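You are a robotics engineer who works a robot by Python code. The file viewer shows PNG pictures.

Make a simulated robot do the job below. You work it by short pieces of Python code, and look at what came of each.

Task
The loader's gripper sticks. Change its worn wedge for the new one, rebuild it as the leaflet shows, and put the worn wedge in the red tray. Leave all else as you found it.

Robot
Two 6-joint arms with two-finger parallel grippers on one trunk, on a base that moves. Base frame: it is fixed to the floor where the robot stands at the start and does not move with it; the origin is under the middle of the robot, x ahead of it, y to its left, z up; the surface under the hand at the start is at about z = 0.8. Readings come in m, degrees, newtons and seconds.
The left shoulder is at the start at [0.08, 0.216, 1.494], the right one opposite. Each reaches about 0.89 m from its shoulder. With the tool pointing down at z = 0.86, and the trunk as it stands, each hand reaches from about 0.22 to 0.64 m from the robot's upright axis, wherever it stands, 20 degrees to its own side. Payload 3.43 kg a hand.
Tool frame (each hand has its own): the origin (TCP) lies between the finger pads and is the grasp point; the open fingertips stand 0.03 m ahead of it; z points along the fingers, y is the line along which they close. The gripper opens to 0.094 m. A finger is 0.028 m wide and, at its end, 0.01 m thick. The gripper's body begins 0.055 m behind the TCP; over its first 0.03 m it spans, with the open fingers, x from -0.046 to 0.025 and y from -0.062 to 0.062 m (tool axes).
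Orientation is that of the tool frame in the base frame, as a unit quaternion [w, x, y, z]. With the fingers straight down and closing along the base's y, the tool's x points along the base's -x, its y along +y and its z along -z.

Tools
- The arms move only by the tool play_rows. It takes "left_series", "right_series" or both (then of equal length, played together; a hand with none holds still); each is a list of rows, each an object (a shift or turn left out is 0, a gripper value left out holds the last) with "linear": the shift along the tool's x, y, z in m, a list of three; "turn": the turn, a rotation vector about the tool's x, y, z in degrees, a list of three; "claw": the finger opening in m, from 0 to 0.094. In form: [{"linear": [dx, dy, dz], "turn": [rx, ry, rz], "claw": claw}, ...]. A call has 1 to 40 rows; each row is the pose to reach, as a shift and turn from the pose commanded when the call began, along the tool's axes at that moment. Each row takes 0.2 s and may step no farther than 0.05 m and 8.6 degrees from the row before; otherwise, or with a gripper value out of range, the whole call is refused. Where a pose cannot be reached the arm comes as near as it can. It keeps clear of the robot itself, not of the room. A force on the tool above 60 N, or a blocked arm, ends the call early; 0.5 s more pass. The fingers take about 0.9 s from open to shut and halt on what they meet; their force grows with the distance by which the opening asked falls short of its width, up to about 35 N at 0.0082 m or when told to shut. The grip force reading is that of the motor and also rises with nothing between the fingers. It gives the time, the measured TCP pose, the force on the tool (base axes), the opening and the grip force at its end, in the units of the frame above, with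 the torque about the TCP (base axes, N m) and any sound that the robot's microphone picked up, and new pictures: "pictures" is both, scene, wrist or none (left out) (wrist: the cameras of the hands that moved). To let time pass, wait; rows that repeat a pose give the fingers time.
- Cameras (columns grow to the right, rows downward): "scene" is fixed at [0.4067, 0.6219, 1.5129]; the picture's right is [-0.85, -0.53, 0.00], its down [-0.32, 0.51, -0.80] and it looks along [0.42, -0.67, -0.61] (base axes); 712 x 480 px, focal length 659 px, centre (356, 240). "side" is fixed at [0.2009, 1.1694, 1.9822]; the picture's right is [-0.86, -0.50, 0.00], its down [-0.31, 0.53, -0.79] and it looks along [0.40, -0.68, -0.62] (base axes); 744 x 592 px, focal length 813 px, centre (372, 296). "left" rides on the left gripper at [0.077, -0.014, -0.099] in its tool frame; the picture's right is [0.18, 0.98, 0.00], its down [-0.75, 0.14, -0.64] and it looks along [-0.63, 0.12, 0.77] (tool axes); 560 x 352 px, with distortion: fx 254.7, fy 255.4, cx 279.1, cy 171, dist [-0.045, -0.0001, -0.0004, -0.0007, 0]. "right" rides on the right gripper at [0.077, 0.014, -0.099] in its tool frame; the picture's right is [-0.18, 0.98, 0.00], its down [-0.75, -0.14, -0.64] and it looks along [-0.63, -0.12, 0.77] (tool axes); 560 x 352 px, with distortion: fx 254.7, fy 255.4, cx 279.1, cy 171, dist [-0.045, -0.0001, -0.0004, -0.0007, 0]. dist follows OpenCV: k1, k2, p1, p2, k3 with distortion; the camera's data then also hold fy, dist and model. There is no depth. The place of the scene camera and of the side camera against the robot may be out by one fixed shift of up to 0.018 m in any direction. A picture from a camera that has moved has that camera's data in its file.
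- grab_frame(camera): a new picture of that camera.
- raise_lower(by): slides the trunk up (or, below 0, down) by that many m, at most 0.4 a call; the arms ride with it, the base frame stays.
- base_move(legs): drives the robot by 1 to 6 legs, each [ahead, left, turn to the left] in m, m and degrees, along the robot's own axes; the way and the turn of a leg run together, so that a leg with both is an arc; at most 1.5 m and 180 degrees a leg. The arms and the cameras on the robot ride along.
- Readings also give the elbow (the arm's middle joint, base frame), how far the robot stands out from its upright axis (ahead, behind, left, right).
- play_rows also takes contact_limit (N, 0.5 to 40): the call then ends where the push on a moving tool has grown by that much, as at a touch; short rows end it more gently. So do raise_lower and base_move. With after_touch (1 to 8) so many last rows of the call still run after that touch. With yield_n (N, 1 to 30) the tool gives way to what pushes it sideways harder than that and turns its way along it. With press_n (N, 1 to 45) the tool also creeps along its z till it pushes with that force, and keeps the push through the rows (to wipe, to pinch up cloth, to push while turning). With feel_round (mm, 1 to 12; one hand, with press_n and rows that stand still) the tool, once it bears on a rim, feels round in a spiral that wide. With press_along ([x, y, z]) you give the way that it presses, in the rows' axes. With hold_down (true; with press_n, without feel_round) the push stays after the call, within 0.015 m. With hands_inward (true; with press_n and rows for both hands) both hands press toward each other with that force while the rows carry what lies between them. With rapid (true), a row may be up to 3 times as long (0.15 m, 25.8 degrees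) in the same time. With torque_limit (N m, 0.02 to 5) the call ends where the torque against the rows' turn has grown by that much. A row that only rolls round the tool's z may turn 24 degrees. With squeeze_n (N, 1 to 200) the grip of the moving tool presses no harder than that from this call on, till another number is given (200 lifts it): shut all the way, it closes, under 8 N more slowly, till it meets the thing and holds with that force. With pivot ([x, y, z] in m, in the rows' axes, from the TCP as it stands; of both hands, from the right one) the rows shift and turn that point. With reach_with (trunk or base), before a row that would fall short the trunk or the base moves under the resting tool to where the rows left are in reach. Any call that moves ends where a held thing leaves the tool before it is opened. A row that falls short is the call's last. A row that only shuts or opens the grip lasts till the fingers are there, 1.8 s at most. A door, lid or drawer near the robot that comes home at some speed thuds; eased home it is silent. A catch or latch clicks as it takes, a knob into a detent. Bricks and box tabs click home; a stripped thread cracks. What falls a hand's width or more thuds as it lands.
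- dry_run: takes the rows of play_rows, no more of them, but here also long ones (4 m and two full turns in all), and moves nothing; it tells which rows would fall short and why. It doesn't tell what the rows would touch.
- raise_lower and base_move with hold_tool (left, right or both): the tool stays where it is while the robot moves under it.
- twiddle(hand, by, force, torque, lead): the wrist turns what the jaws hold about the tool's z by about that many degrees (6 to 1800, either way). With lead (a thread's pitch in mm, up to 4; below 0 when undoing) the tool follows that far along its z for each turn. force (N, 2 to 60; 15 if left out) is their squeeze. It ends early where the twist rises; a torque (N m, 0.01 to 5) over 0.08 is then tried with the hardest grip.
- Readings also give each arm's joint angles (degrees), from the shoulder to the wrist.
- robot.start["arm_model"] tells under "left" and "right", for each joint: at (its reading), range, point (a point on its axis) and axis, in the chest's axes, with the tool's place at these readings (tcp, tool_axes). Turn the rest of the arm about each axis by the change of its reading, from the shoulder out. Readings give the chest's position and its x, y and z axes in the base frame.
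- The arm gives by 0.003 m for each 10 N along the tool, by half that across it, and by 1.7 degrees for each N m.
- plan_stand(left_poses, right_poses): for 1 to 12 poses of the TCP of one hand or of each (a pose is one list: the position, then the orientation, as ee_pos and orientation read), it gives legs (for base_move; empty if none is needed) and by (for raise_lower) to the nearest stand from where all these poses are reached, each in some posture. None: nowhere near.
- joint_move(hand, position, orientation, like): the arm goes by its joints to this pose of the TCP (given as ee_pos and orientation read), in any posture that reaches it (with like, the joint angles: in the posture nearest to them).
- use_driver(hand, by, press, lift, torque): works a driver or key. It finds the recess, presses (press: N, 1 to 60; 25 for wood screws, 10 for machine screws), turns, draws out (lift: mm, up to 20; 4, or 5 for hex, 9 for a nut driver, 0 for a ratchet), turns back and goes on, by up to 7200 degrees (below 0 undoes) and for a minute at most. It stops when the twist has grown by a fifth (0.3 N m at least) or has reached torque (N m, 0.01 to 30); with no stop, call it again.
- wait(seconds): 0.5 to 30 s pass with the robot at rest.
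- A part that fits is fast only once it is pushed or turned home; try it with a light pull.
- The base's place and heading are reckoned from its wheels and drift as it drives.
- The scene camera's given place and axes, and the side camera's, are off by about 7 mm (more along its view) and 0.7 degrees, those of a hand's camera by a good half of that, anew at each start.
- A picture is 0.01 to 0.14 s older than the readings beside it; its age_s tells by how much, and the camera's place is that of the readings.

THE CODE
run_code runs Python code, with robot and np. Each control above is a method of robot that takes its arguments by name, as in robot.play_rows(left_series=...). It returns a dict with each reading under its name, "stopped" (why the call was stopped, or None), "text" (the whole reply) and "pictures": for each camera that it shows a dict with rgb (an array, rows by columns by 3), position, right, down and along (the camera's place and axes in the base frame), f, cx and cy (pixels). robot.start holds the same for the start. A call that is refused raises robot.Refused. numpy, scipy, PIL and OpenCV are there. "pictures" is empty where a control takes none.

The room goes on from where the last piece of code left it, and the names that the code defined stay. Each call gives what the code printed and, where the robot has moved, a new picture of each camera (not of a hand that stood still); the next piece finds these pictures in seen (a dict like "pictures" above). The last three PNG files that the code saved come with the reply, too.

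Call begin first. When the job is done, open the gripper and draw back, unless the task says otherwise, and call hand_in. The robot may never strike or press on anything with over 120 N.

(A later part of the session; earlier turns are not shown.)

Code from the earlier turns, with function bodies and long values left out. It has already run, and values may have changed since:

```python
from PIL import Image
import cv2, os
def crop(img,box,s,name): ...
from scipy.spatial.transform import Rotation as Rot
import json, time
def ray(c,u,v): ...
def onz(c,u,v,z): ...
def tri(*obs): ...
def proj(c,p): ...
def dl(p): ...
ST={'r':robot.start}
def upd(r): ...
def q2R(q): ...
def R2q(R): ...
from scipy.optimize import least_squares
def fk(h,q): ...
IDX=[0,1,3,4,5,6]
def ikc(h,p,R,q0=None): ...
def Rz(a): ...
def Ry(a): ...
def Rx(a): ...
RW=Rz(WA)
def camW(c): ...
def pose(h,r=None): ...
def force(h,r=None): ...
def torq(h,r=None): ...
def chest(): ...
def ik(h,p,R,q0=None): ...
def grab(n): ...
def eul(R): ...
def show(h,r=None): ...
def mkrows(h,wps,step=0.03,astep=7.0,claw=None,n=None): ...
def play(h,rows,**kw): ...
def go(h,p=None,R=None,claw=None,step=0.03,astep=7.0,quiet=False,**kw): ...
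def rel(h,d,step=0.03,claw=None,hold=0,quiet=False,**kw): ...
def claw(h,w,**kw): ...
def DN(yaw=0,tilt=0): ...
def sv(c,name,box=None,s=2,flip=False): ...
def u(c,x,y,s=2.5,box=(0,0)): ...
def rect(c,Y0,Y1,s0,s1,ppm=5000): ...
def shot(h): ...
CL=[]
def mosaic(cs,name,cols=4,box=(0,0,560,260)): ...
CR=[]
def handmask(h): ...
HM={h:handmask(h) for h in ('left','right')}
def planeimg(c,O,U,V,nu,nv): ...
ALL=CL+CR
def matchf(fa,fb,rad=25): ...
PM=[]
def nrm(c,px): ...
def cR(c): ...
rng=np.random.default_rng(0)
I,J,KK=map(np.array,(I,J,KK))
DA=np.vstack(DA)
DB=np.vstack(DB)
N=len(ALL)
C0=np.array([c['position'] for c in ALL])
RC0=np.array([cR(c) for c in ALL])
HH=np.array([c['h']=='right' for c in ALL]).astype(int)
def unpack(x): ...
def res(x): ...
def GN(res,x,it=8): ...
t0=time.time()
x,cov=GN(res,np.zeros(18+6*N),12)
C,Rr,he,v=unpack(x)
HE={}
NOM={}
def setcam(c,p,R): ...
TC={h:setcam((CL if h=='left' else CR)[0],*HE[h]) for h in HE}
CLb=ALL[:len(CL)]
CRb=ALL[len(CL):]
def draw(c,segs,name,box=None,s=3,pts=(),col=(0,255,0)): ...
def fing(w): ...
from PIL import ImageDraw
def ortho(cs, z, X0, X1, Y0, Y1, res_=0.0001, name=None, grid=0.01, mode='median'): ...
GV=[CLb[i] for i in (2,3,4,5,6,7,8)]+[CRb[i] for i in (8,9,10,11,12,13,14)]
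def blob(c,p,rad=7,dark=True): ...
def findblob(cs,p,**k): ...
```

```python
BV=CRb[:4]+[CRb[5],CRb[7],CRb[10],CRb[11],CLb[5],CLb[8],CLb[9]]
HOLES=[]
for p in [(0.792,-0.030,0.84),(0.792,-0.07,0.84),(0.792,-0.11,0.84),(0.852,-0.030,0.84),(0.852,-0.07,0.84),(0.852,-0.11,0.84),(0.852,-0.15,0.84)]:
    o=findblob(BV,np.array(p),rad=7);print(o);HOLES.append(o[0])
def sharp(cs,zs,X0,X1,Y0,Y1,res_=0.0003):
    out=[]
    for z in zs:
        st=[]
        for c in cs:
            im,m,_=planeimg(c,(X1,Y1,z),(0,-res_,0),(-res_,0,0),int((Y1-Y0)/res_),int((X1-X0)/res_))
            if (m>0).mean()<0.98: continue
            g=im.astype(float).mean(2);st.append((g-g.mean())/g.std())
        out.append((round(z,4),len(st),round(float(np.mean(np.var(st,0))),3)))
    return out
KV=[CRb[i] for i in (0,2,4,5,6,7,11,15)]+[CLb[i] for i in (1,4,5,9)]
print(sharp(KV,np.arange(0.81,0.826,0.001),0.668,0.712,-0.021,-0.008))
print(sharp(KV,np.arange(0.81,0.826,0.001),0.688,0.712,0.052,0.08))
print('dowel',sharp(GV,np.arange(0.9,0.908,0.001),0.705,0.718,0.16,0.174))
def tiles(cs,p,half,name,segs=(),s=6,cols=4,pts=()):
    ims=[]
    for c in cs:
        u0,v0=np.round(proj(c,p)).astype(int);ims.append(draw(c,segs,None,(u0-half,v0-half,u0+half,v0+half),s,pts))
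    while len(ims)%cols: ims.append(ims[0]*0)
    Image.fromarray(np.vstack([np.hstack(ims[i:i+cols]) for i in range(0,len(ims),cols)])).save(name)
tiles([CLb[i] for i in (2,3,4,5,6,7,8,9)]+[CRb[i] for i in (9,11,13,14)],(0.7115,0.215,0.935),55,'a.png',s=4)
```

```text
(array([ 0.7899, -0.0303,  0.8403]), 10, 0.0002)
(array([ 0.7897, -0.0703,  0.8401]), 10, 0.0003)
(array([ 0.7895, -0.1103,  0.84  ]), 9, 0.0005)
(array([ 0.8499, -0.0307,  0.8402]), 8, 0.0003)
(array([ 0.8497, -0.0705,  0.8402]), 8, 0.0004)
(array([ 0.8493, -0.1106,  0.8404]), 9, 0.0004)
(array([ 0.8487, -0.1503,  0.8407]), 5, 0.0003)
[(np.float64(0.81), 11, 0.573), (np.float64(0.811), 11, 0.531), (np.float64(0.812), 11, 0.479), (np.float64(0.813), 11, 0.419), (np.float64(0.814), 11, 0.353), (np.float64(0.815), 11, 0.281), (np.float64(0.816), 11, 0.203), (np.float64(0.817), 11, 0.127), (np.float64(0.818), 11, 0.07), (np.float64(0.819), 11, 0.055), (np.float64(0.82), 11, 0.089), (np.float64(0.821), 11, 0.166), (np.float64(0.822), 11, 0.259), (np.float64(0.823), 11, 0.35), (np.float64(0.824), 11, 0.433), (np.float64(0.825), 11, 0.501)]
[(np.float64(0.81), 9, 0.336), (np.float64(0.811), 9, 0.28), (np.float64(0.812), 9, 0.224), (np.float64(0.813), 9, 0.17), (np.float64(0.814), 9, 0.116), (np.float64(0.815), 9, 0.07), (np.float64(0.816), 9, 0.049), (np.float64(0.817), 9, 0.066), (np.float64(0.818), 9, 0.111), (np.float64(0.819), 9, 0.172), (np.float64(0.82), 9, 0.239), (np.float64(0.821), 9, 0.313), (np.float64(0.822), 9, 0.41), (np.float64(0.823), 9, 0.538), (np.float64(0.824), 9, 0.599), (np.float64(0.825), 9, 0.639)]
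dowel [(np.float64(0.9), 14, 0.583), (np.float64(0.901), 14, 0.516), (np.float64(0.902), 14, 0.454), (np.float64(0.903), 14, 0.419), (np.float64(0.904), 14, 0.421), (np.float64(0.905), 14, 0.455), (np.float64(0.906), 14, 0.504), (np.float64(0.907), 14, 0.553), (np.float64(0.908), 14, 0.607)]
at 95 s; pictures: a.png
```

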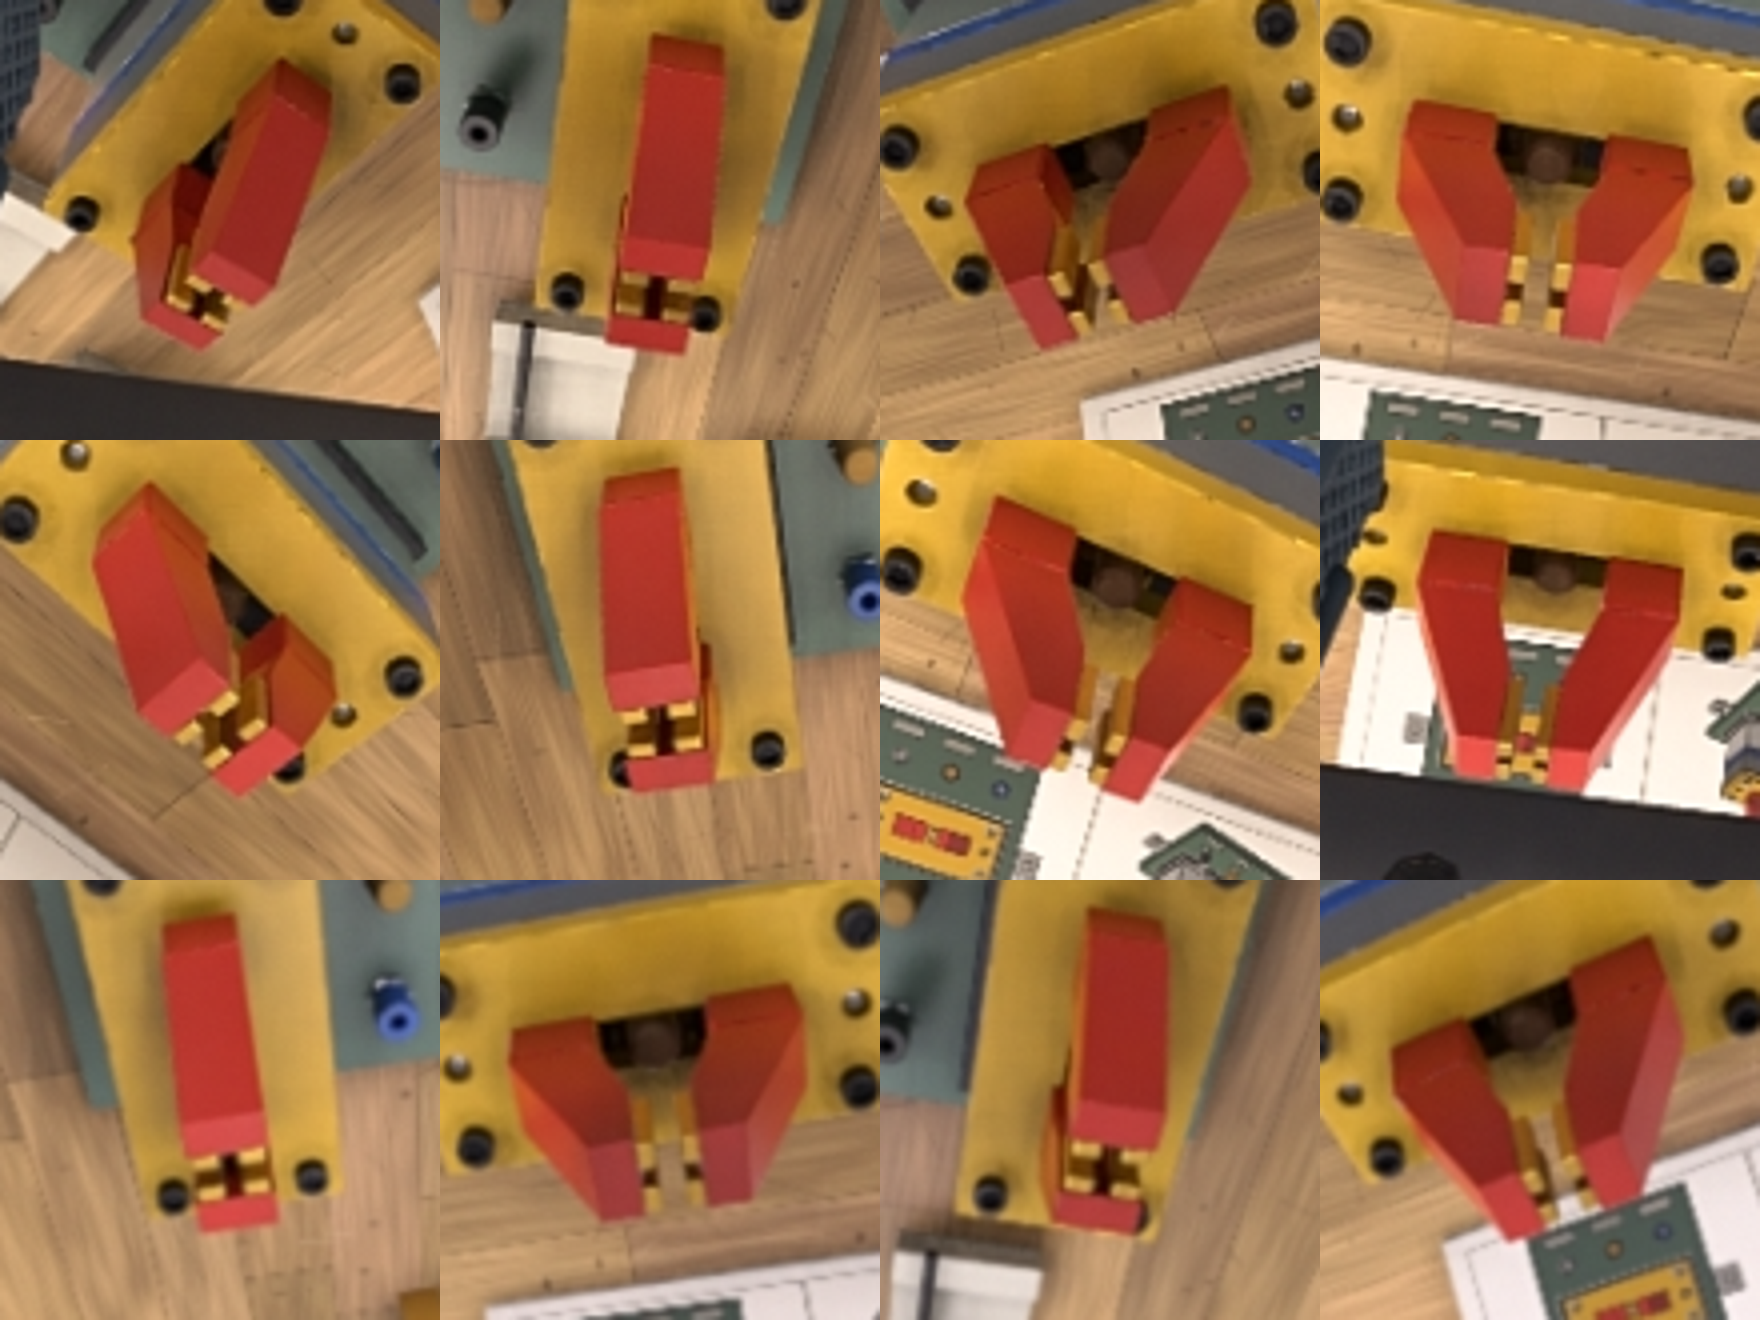

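```python
def sideo(cs,X,Y0,Y1,z0,z1,res_=0.0001,name=None,grid=0.01):
    nu=int(round((Y1-Y0)/res_));nv=int(round((z1-z0)/res_));st=[]
    for c in cs:
        im,m,_=planeimg(c,(X,Y1,z1),(0,-res_,0),(0,0,-res_),nu,nv);im=im.astype(np.float32);im[m==0]=np.nan;st.append(im)
    import warnings
    with warnings.catch_warnings():
        warnings.simplefilter('ignore');o=np.nanmedian(st,0)
    im=Image.fromarray(np.nan_to_num(o).astype(np.uint8));d=ImageDraw.Draw(im)
    for Z in np.arange(np.ceil(z0/grid)*grid,z1,grid):
        d.text((2,(z1-Z)/res_-5),'%.3f'%Z,fill=(0,255,255))
        for Y in np.arange(np.ceil(Y0/grid)*grid,Y1,grid):
            a,b=(Y1-Y)/res_,(z1-Z)/res_;d.line((a-2,b,a+2,b),fill=(0,255,255));d.line((a,b-2,a,b+2),fill=(0,255,255))
    for Y in np.arange(np.ceil(Y0/grid)*grid,Y1,grid): d.text(((Y1-Y)/res_-12,2),'%.3f'%Y,fill=(0,255,255))
    if name: im.save(name)
sideo([CLb[9],CLb[8],CLb[5],CRb[14],CRb[15]],0.7035,0.17,0.26,0.89,0.975,name='a.png')
ortho(GV,0.964,0.69,0.735,0.185,0.245,0.00005,name='b.png',grid=0.005)
sideo([CLb[9],CRb[15],CRb[4],CLb[10]],0.6815,0.14,0.29,0.8,0.92,name='c.png')
```

```text
at 95 s; pictures: a.png, b.png, c.png
```

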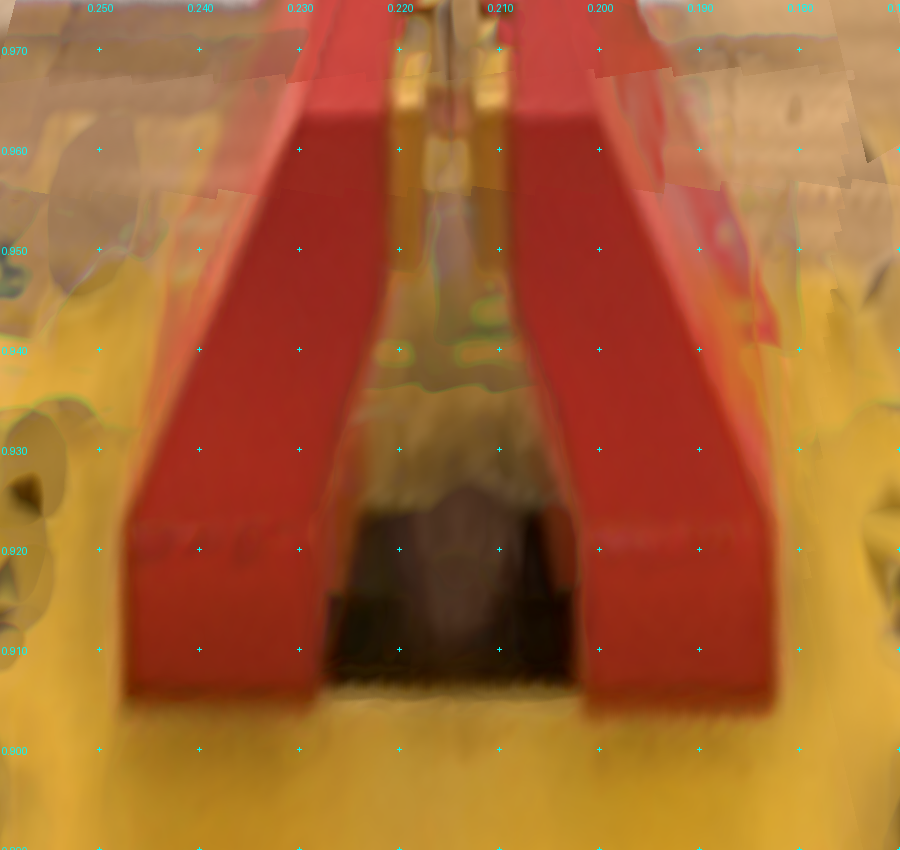

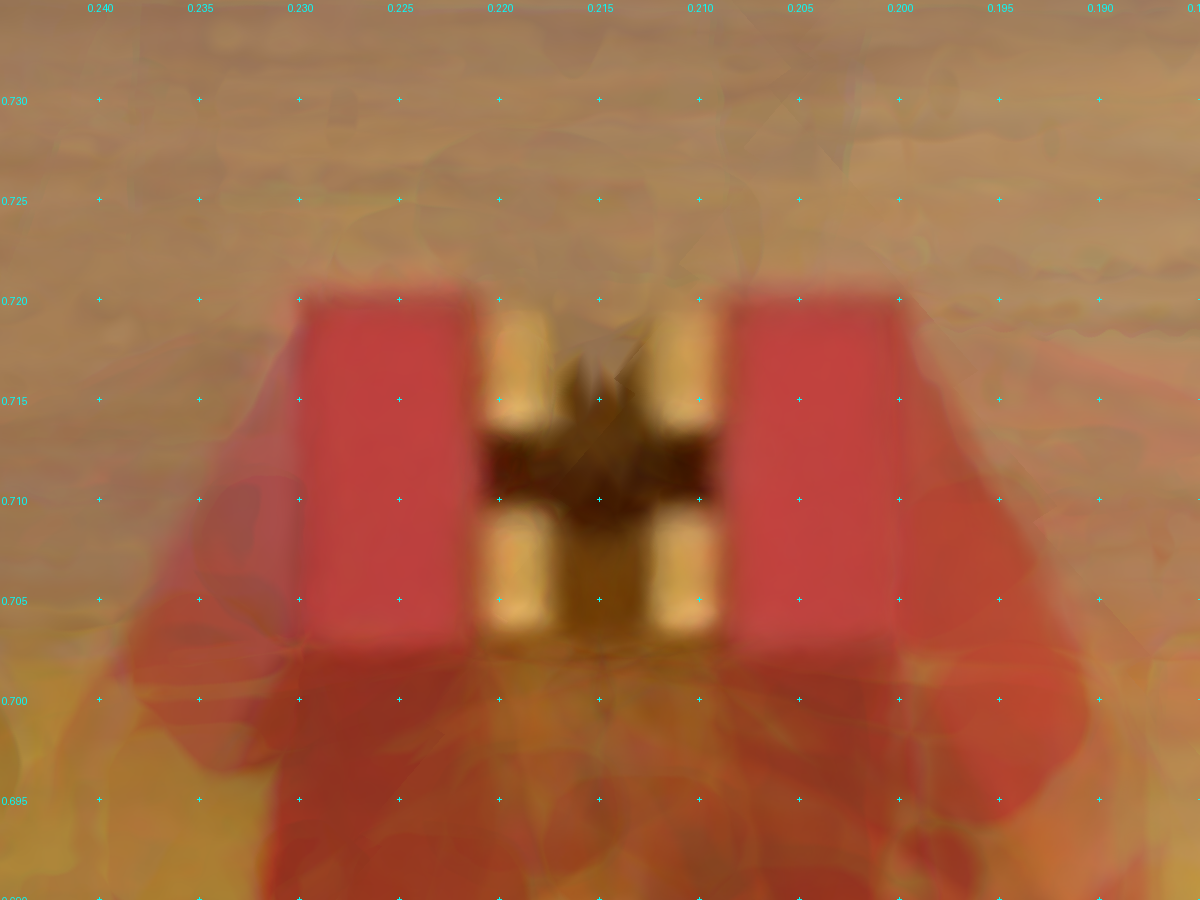

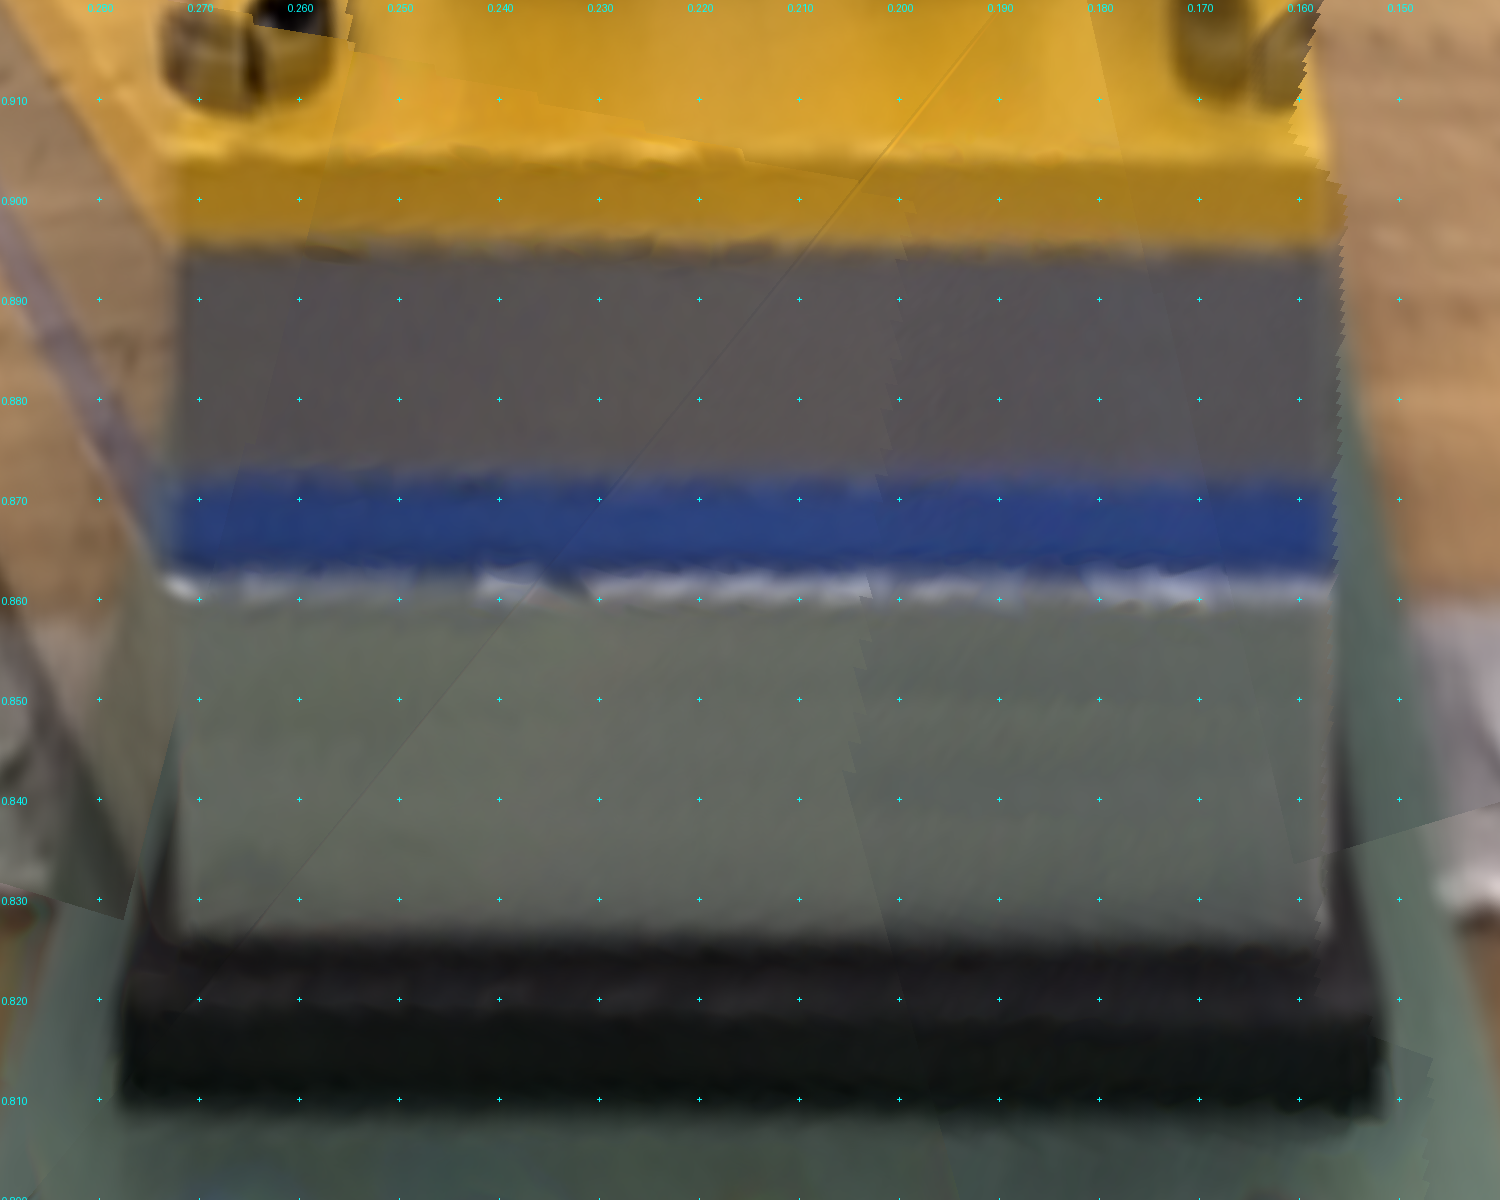

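```python
CH0=chest();FKP={}
def fkW(h,q,x=None):
    x=FKP[h] if x is None else x
    qq=np.array(q,float);qq[IDX]+=np.degrees(x[12:18]);p,R,_=fk(h,qq)
    U_,_,V_=np.linalg.svd(R);R=U_@V_
    U_,_,V_=np.linalg.svd(CH0[1]);Rc=Rot.from_rotvec(x[3:6]).as_matrix()@U_@V_
    return CH0[0]+x[:3]+Rc@(p+R@x[6:9]),Rc@R@Rot.from_rotvec(x[9:12]).as_matrix()
def cam2tool(h,c,HEh):
    R=cR(c)@HEh[1].T;return c['position']-R@HEh[0],R
for h,cs,raw in (('left',CLb,CL),('right',CRb,CR)):
    T=[cam2tool(h,c,HE[h]) for c in cs]
    def f(x,raw_=False):
        e=[]
        for c,(p,R) in zip(cs,T):
            pp,RR=fkW(h,c['q'],x);e.append(np.r_[(pp-p)/0.0003,Rot.from_matrix(RR@R.T).as_rotvec()/np.radians(0.06)])
        if raw_: return np.array(e)
        return np.r_[np.ravel(e),x[:3]/0.001,x[3:6]/0.002,x[6:9]/0.001,x[9:12]/0.002,x[12:]/0.001]
    s=least_squares(f,np.zeros(18),x_scale=1e-3);FKP[h]=s.x
    print(h,(s.x*1e3).round(2));print(' fk sd',f(s.x,True).std(0)*[.3,.3,.3,.06,.06,.06])
    e=np.array([np.r_[(c['tp']-p)*1e3,np.degrees(Rot.from_matrix(c['tR']@R.T).as_rotvec())] for c,(p,R) in zip(cs,T)]);print(' tcp',e.mean(0),e.std(0))
    e=[]
    for c,(p,R) in zip(raw,T):
        pp,RR=cam2tool(h,c,NOM[h]);e.append(np.r_[(pp-p)*1e3,np.degrees(Rot.from_matrix(RR@R.T).as_rotvec())])
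    print(' cam',np.mean(e,0),np.std(e,0))
```

```text
left [ 0.53 -0.34 -0.78 -0.31 -0.32  0.59  0.5  -0.2  -0.17 -0.13  0.08  0.84  0.29 -0.61  0.23  0.03  0.14 -0.21]
 fk sd [0.2484 0.3368 0.1476 0.0284 0.0436 0.0519]
 tcp [ 0.2838  0.056  -0.3797 -0.0006  0.0077  0.0007] [0.6524 0.4778 0.6051 0.0592 0.064  0.0662]
 cam [-0.0581 -0.1161 -0.0004 -0.0056 -0.0024  0.0001] [0.4874 0.3572 0.4626 0.049  0.0495 0.0505]
right [ 0.61 -0.44 -0.2   0.05 -0.4   1.31  0.21  0.31  0.78  0.22  0.13  1.06 -0.23 -0.34  0.39 -0.51 -0.71  0.26]
 fk sd [0.3367 0.2279 0.3238 0.047  0.0547 0.0514]
 tcp [-0.4152 -0.1857 -0.1124  0.0126  0.025  -0.0031] [0.5717 0.6944 0.4233 0.0852 0.0695 0.085 ]
 cam [ 0.0184  0.105  -0.0017  0.016   0.0159  0.0012] [0.4735 0.6854 0.6297 0.0571 0.0656 0.0487]
at 95 s; pictures: none, as the robot has not moved
```

```python
def rawpose(h,r=None):
    r=r or ST['r']; return RW.T@np.array(r[h+'_ee_pos'],float),RW.T@q2R(r[h+'_orientation'])
TB={'left':np.array([0.0002,0,-0.0003]),'right':np.array([-0.0003,-0.0001,-0.0001])}
TRK={'dz':0.0}
def pose(h,r=None):
    r=r or ST['r'];p,R=rawpose(h,r);p=p-TB[h]
    pf,Rf=fkW(h,r[h+'_joint angles']);pf=pf+[0,0,TRK['dz']]
    if np.linalg.norm(pf-p)>0.0035: print('[fk differs',(pf-p).round(4),']');return p,R
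    return 0.72*pf+0.28*p,Rot.from_matrix([Rf,R]).mean([0.65,0.35]).as_matrix()
def shot(h,wait=0):
    if wait: upd(robot.wait(seconds=wait))
    c=grab(h);p,R=pose(h);pc,Rc=cam2tool(h,c,NOM[h])
    p=0.8*p+0.2*pc;R=Rot.from_matrix([R,Rc]).mean([0.65,0.35]).as_matrix()
    c=setcam(c,p+R@HE[h][0],R@HE[h][1]);c['h']=h;c['tp']=p;c['tR']=R;c['w']=ST['r'][h+'_gripper_width'];return c
def settle(h,p,R,n=2,tol=0.0004,**kw):
    for i in range(n):
        pp,RR=pose(h)
        if np.linalg.norm(pp-p)<tol and np.degrees(Rot.from_matrix(RR@R.T).magnitude())<0.2: break
        go(h,p,R,quiet=True,**kw)
    show(h)
G0=np.array([0.7115,0.215,0.0]);GY=-0.15;RG=Rz(GY)
def G(x,y,z): return G0+RG@np.array([x,y,z])
def redf(s,x=0.009): return [G(x,s*a,z) for a,z in ((0.0125,0.905),(0.0325,0.905),(0.0325,0.923),(0.015,0.964),(0.006,0.964),(0.006,0.948),(0.0125,0.923),(0.0125,0.905))]
print(ik('right',G(0,-0.022,1.02),DN(90)),ik('left',G(0,0.022,1.02),DN(-90)))
go('right',[0.66,0.17,1.03],DN(45),claw=0.045)
go('right',G(0,-0.022,1.015),DN(90+GY))
settle('right',G(0,-0.022,1.015),DN(90+GY))
c=shot('right');draw(c,[redf(-1),redf(-1,-0.009)],'a.png',(170,20,430,220),5)
```

```text
(array([ -26.4216,   19.7313,    0.    ,   87.5531,   -0.0029, -107.2981,  -63.5808]), 3.6533098564739795e-09) (array([ -22.7802,   17.6091,    0.    ,   90.6802,    0.0031, -108.3005,  -67.2094]), 4.227656409248148e-09)
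right p [0.6606 0.1695 1.0294] yaw/lean [44.82  0.04  0.28] F [-0.  -0.6 -0.1] T [ 0.    0.   -0.03] w 0.045 gf 0.1 t 97.0 stop None 
right p [0.7118 0.1936 1.0168] yaw/lean [89.76  0.21 -0.44] F [-0.6 -0.3  0.6] T [ 0.01  0.01 -0.01] w 0.045 gf 0.1 t 99.0 stop None 
right p [0.7117 0.1936 1.0162] yaw/lean [89.82 -0.18 -0.12] F [-0.1 -0.7  0.2] T [-0.02 -0.03  0.03] w 0.045 gf 0.1 t 100.0 stop None
at 100 s; pictures: scene, right, side, a.png
```

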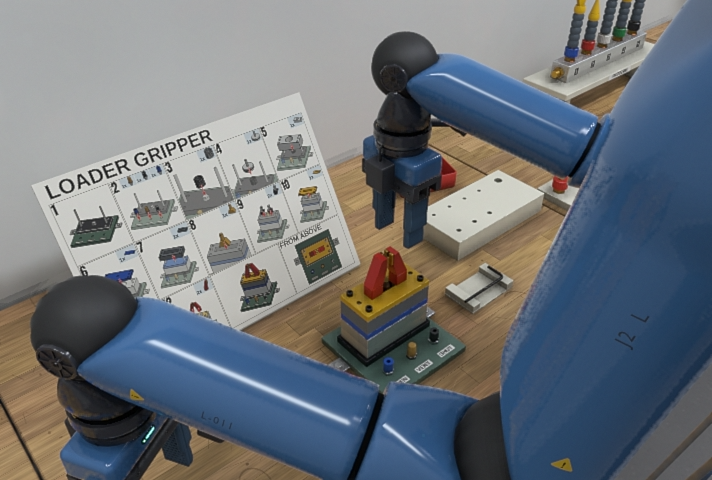

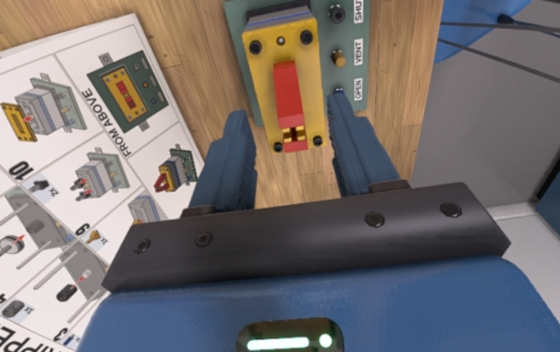

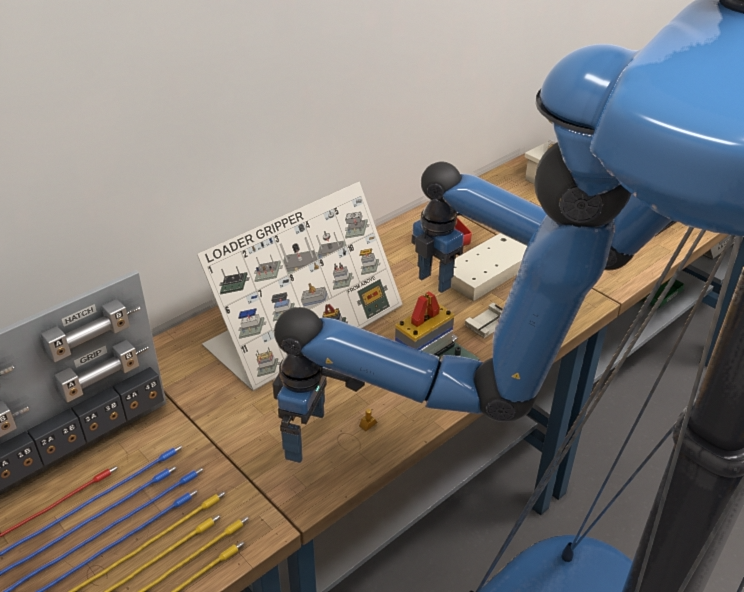

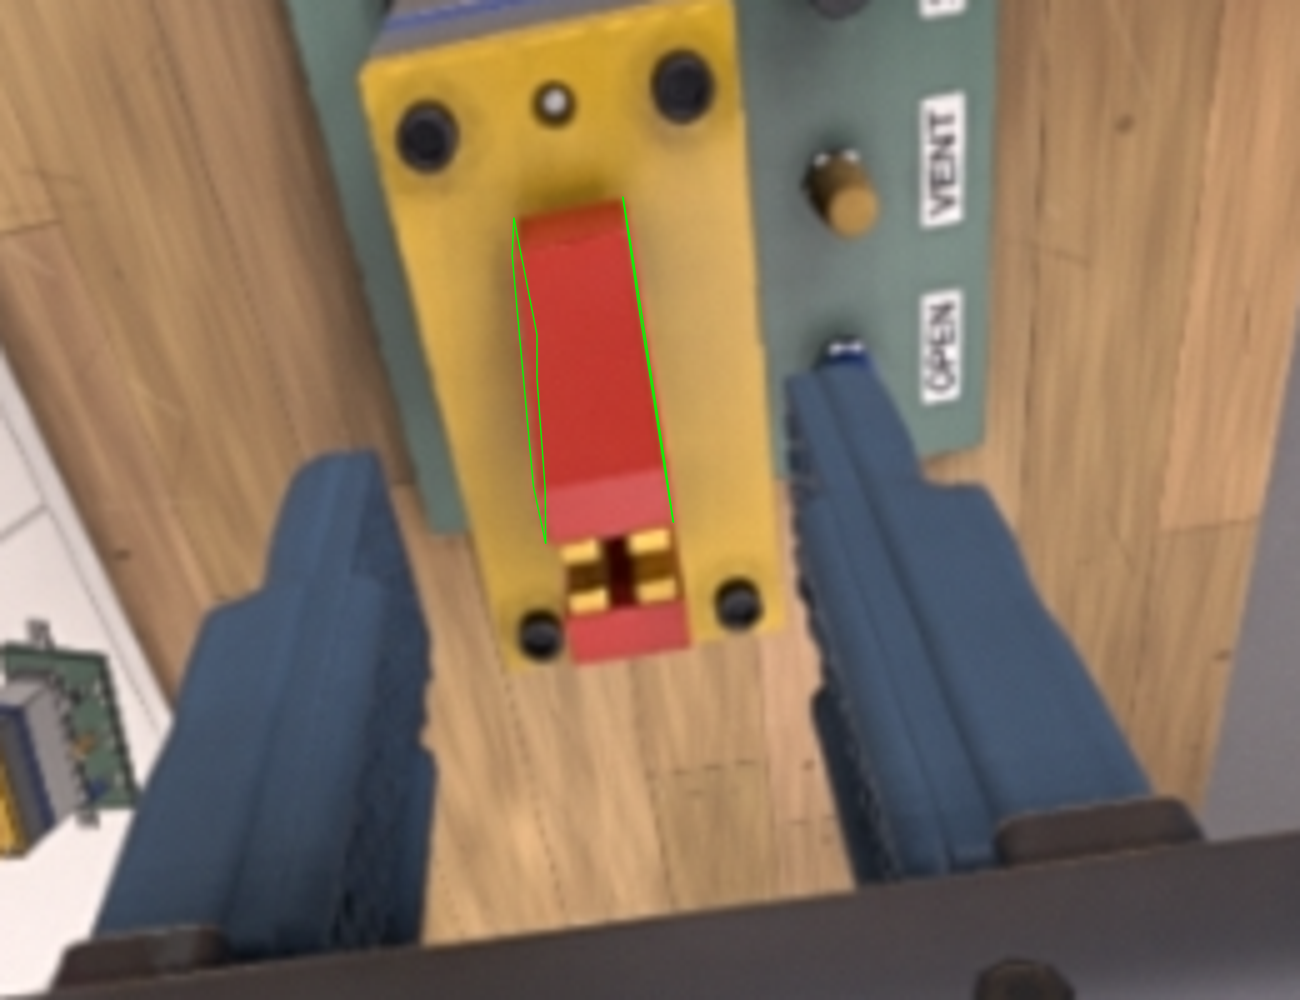

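```python
def down(h,p,R,offs=(0.03,0.012,0.0),lim=6,**kw):
    for o in offs:
        r=go(h,np.array(p)+[0,0,o],R,quiet=True,contact_limit=lim,**kw)
        if r['stopped']: return r
    show(h);return r
down('right',G(0,-0.022,0.946),DN(90+GY))
claw('right',0.0)
GRASP={'redR':pose('right')}
c=shot('right');GR_redR=c;draw(c,[redf(-1),redf(-1,-0.009)],'a.png',(170,20,430,220),5)
```

```text
right p [0.7102 0.1926 0.9463] yaw/lean [89.79 -0.35 -0.19] F [ 0.3 -0.1  0.6] T [ 0.04 -0.02 -0.02] w 0.045 gf 0.1 t 104.1 stop None 
right p [0.7101 0.1931 0.947 ] yaw/lean [89.73 -0.11 -0.3 ] F [0.4 0.6 0.8] T [ 0.03 -0.01 -0.01] w 0.0214 gf 35.6 t 105.2 stop None
at 105 s; pictures: scene, right, side, a.png
```

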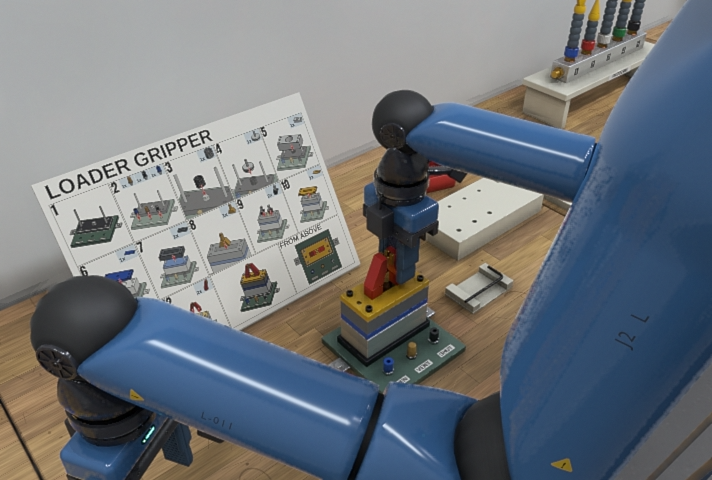

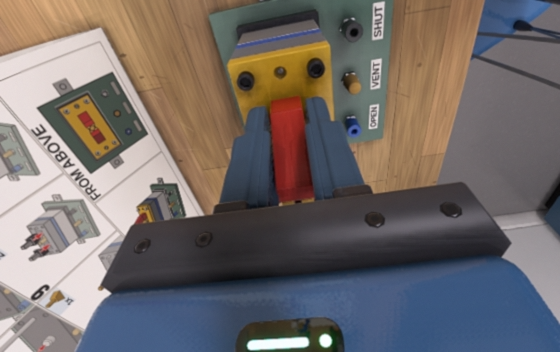

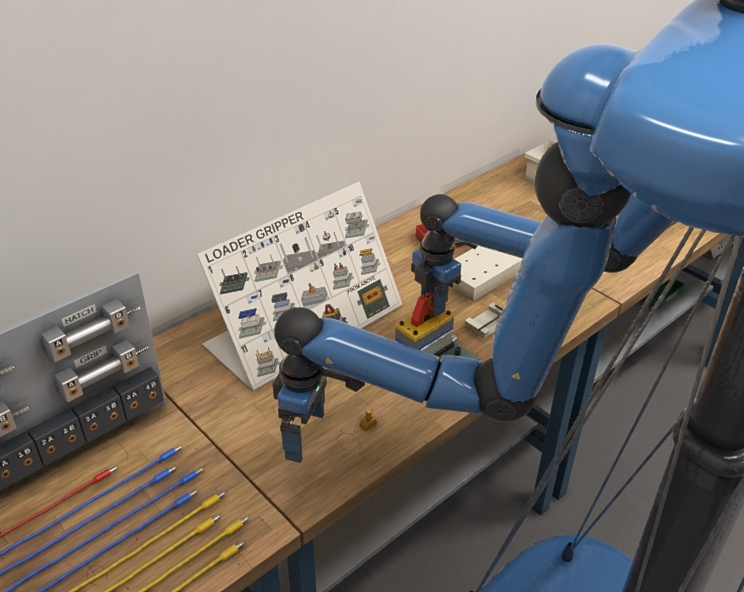

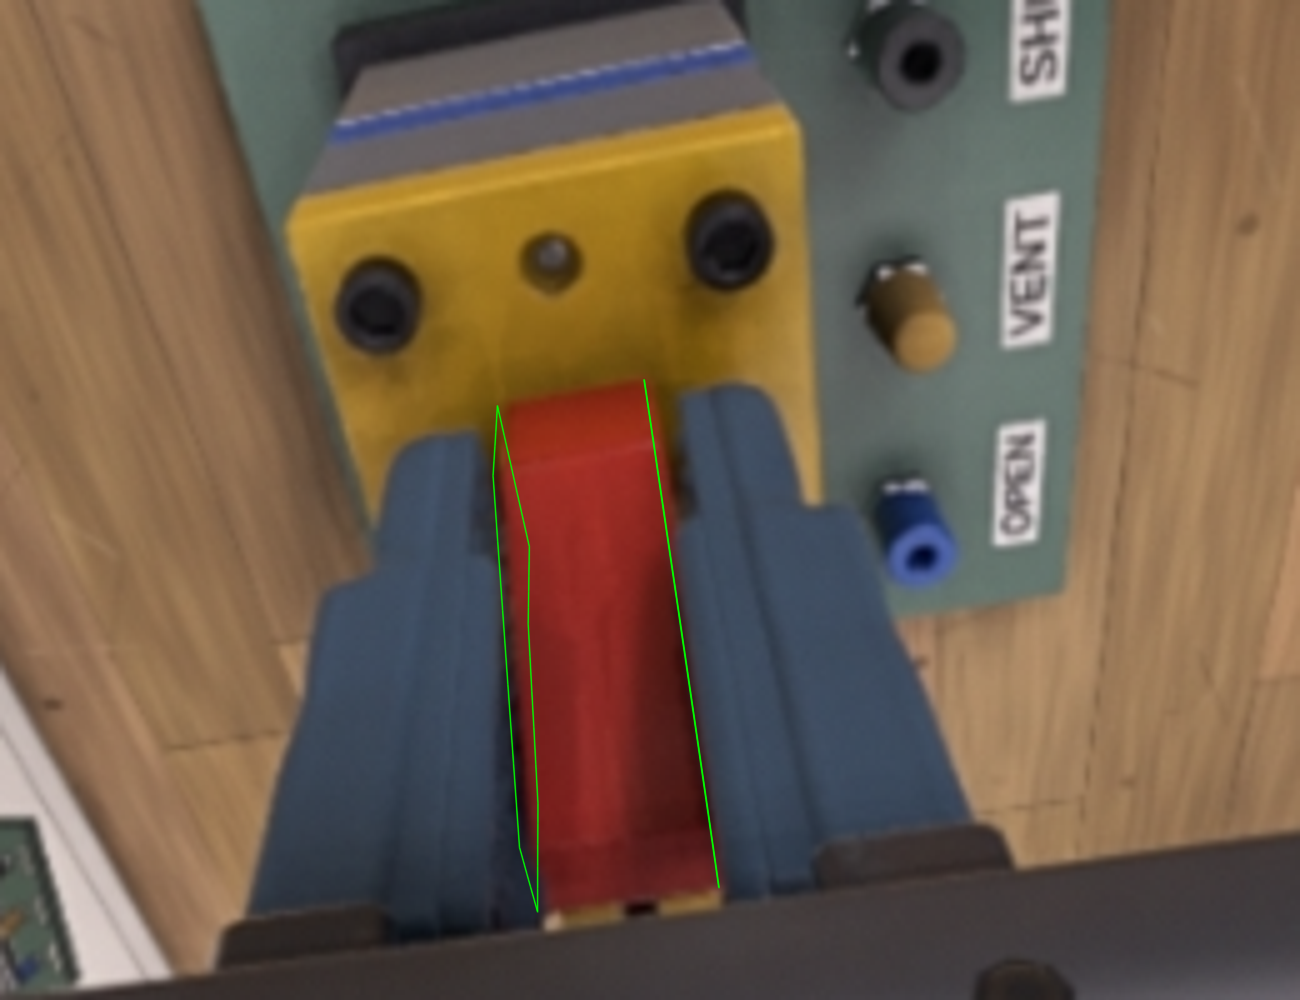

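```python
for i in range(6):
    r=rel('right',[0,0,0.002],contact_limit=25)
    if r['stopped'] or abs(force('right')[2])>25: break
```

```text
right p [0.71   0.1926 0.9476] yaw/lean [89.75 -0.11 -0.41] F [-0.8 -0.5 -2.7] T [ 0.02  0.03 -0.03] w 0.0214 gf 34.7 t 105.8 stop None 
right p [0.7099 0.1934 0.9478] yaw/lean [89.69 -0.19 -0.47] F [-0.3 -1.1 -6.1] T [-0.01  0.04  0.03] w 0.0214 gf 34.9 t 106.2 stop None 
right p [0.711  0.1936 0.9526] yaw/lean [89.77 -0.05 -0.38] F [-0.5 -0.1 -0.3] T [-0.03  0.01  0.  ] w 0.0214 gf 34.8 t 107.1 stop None ['heard: pop']
right p [0.7104 0.194  0.9536] yaw/lean [89.77 -0.08 -0.38] F [-0.4  0.1 -0.7] T [0.   0.03 0.  ] w 0.0214 gf 34.7 t 107.7 stop None 
right p [0.7113 0.1941 0.9564] yaw/lean [89.77 -0.03 -0.35] F [-0.3  1.  -0.3] T [-0.   -0.03  0.01] w 0.0214 gf 35.5 t 108.2 stop None 
right p [0.7109 0.1929 0.9582] yaw/lean [89.77 -0.03 -0.35] F [-0.1  0.1 -0.3] T [ 0.01 -0.01  0.01] w 0.0214 gf 34.8 t 108.7 stop None
at 109 s; pictures: scene, right, side
```

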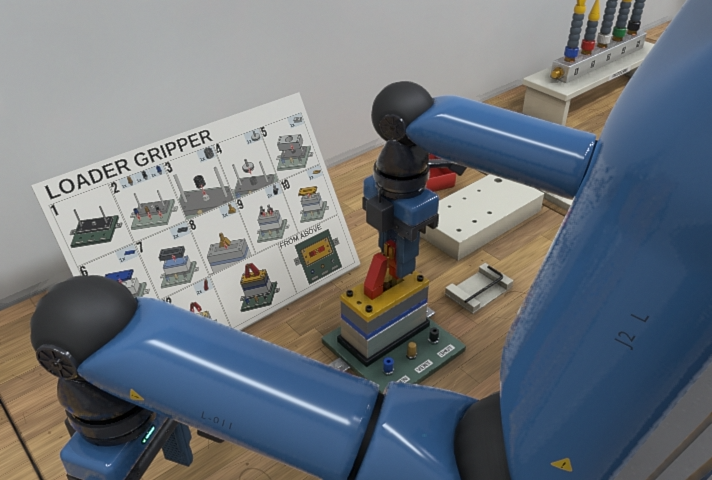

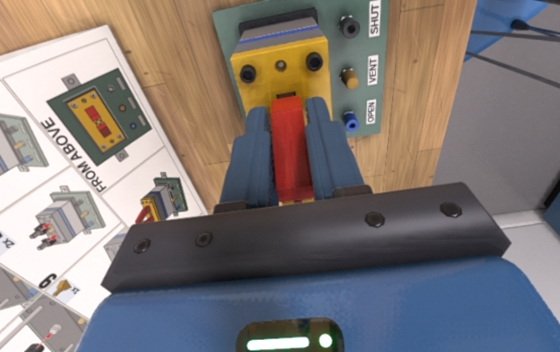

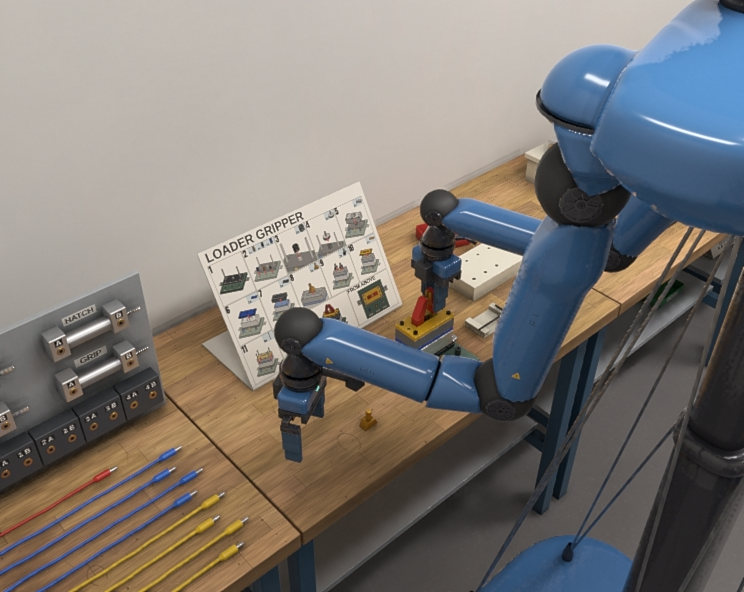

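```python
rel('right',[0,0,0.03],step=0.01,contact_limit=8)
go('right',[0.69,0.12,1.0],DN(90))
c=shot('right');sv(c,'a.png',(200,60,460,220),5)
go('right',[0.63,-0.12,0.93],DN(90))
r=down('right',[0.63,-0.12,0.848],DN(90),offs=(0.03,0.0))
r=rel('right',[0,0,-0.012],step=0.001,contact_limit=2.5)
```

```text
right p [0.7109 0.1931 0.988 ] yaw/lean [89.75 -0.09 -0.37] F [ 0.  -1.7 -0.6] T [-0.01 -0.01 -0.01] w 0.0214 gf 34.5 t 110.2 stop None 
right p [0.6898 0.1196 0.9998] yaw/lean [89.87 -0.02 -0.16] F [0.4 0.1 0. ] T [-0.03 -0.04  0.02] w 0.0214 gf 35.6 t 111.3 stop None 
right p [ 0.6305 -0.1196  0.9291] yaw/lean [90.33 -0.04  0.07] F [-0.4  0.7 -1. ] T [-0.01 -0.01  0.01] w 0.0214 gf 34.6 t 113.5 stop None 
right p [ 0.6302 -0.1197  0.8482] yaw/lean [89.79 -0.07  0.09] F [ 0.1 -0.3 -0.6] T [0.   0.   0.01] w 0.0214 gf 34.8 t 117.5 stop None 
right p [ 0.63   -0.1197  0.8425] yaw/lean [89.79 -0.07  0.09] F [ 0.1  1.  -0.5] T [ 0.    0.   -0.01] w 0.0214 gf 35.0 t 119.5 stop stopped in row 7 (right hand): the force on the tool changed by as much as was asked; the commanded pose now lies on the row's line, as far along as the tool got ["stopped in row 7 (right hand): the force on the tool changed by as much as was asked; the commanded pose now lies on the row's line, as far along as the tool got"]
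at 119 s; pictures: scene, right, side, a.png
```

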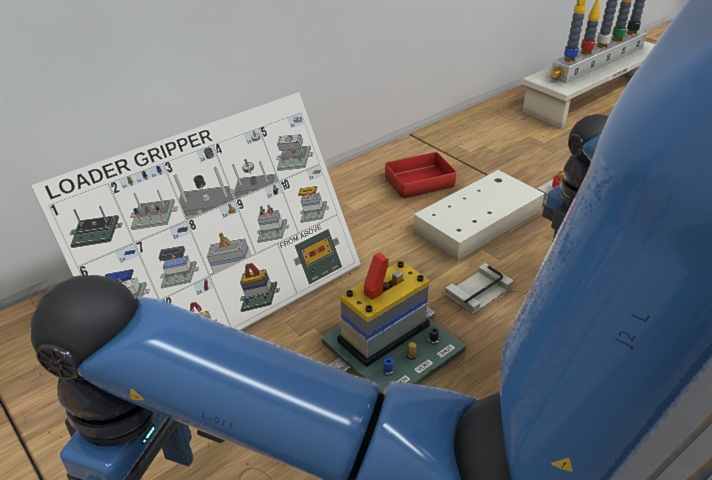

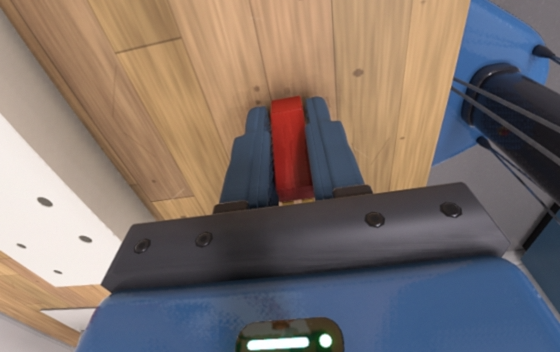

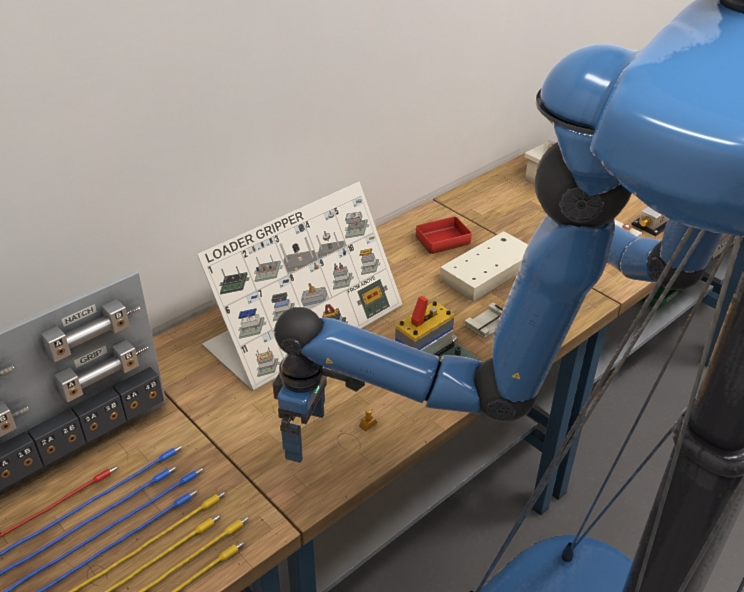

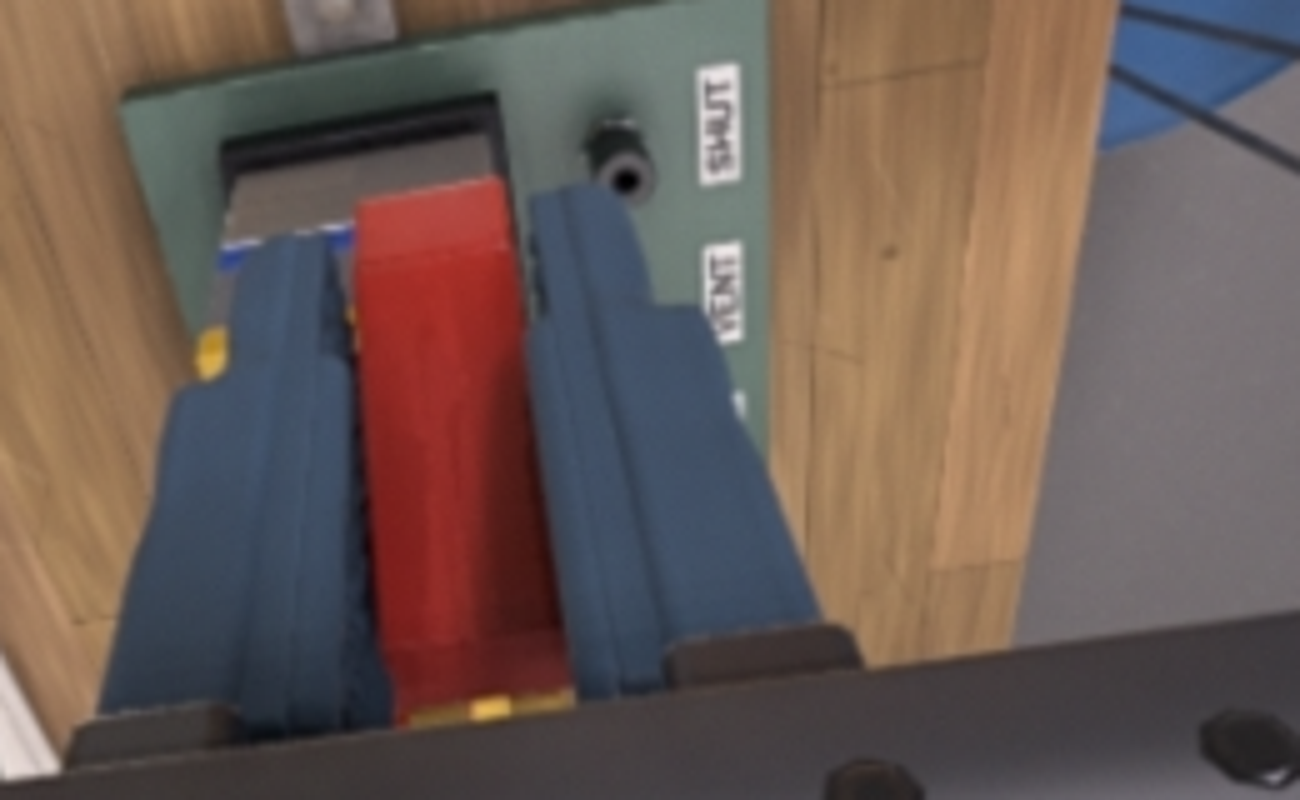

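```python
def show(h,r=None):
    r=r or ST['r'];p,R=pose(h,r)
    extra=[l for l in r['text'].split('\n') if not any(l.startswith(k) for k in ('clock','left_','right_','trunk travel','robot x','stands out','chest','left joints allow','right joints allow','stopped in row'))]
    st=r['stopped']
    if st and 'changed by as much' in st: st='TOUCH '+st[8:18]
    print(h[0],'p',p,'ang',eul(R),'F',force(h,r).round(1),'T',torq(h,r).round(2),'w',r[h+'_gripper_width'],'gf',r[h+'_gripper_force'],'t',r['clock'],st or '',extra if extra else '')
def release(h,w):
    w0=ST['r'][h+'_gripper_width']
    r=play(h,[{'claw':float(min(w0+0.003,w))},{'claw':float(min(w0+0.003,w))},{'claw':float(w)}]);show(h);return r
rel('right',[0,0,-0.0006],hold=2)
PUT={'redR':pose('right')}
release('right',0.045)
rel('right',[0,0,0.075],step=0.015)
c=shot('right');sv(c,'a.png',(200,20,400,180),5)
```

```text
r p [ 0.6304 -0.1201  0.8425] ang [89.8  -0.09  0.03] F [-0.4 -0.2  0.1] T [-0.01 -0.01  0.06] w 0.0214 gf 35.3 t 120.1  
r p [ 0.6306 -0.1202  0.842 ] ang [89.8  -0.09  0.03] F [ 0.4 -0.3 -0.5] T [0.   0.02 0.  ] w 0.045 gf 0.1 t 121.3  
r p [ 0.6295 -0.1198  0.9171] ang [89.73 -0.12 -0.  ] F [-0.1 -0.   0.1] T [-0.01  0.01  0.02] w 0.045 gf 0.0 t 122.7
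at 123 s; pictures: scene, right, side, a.png
```

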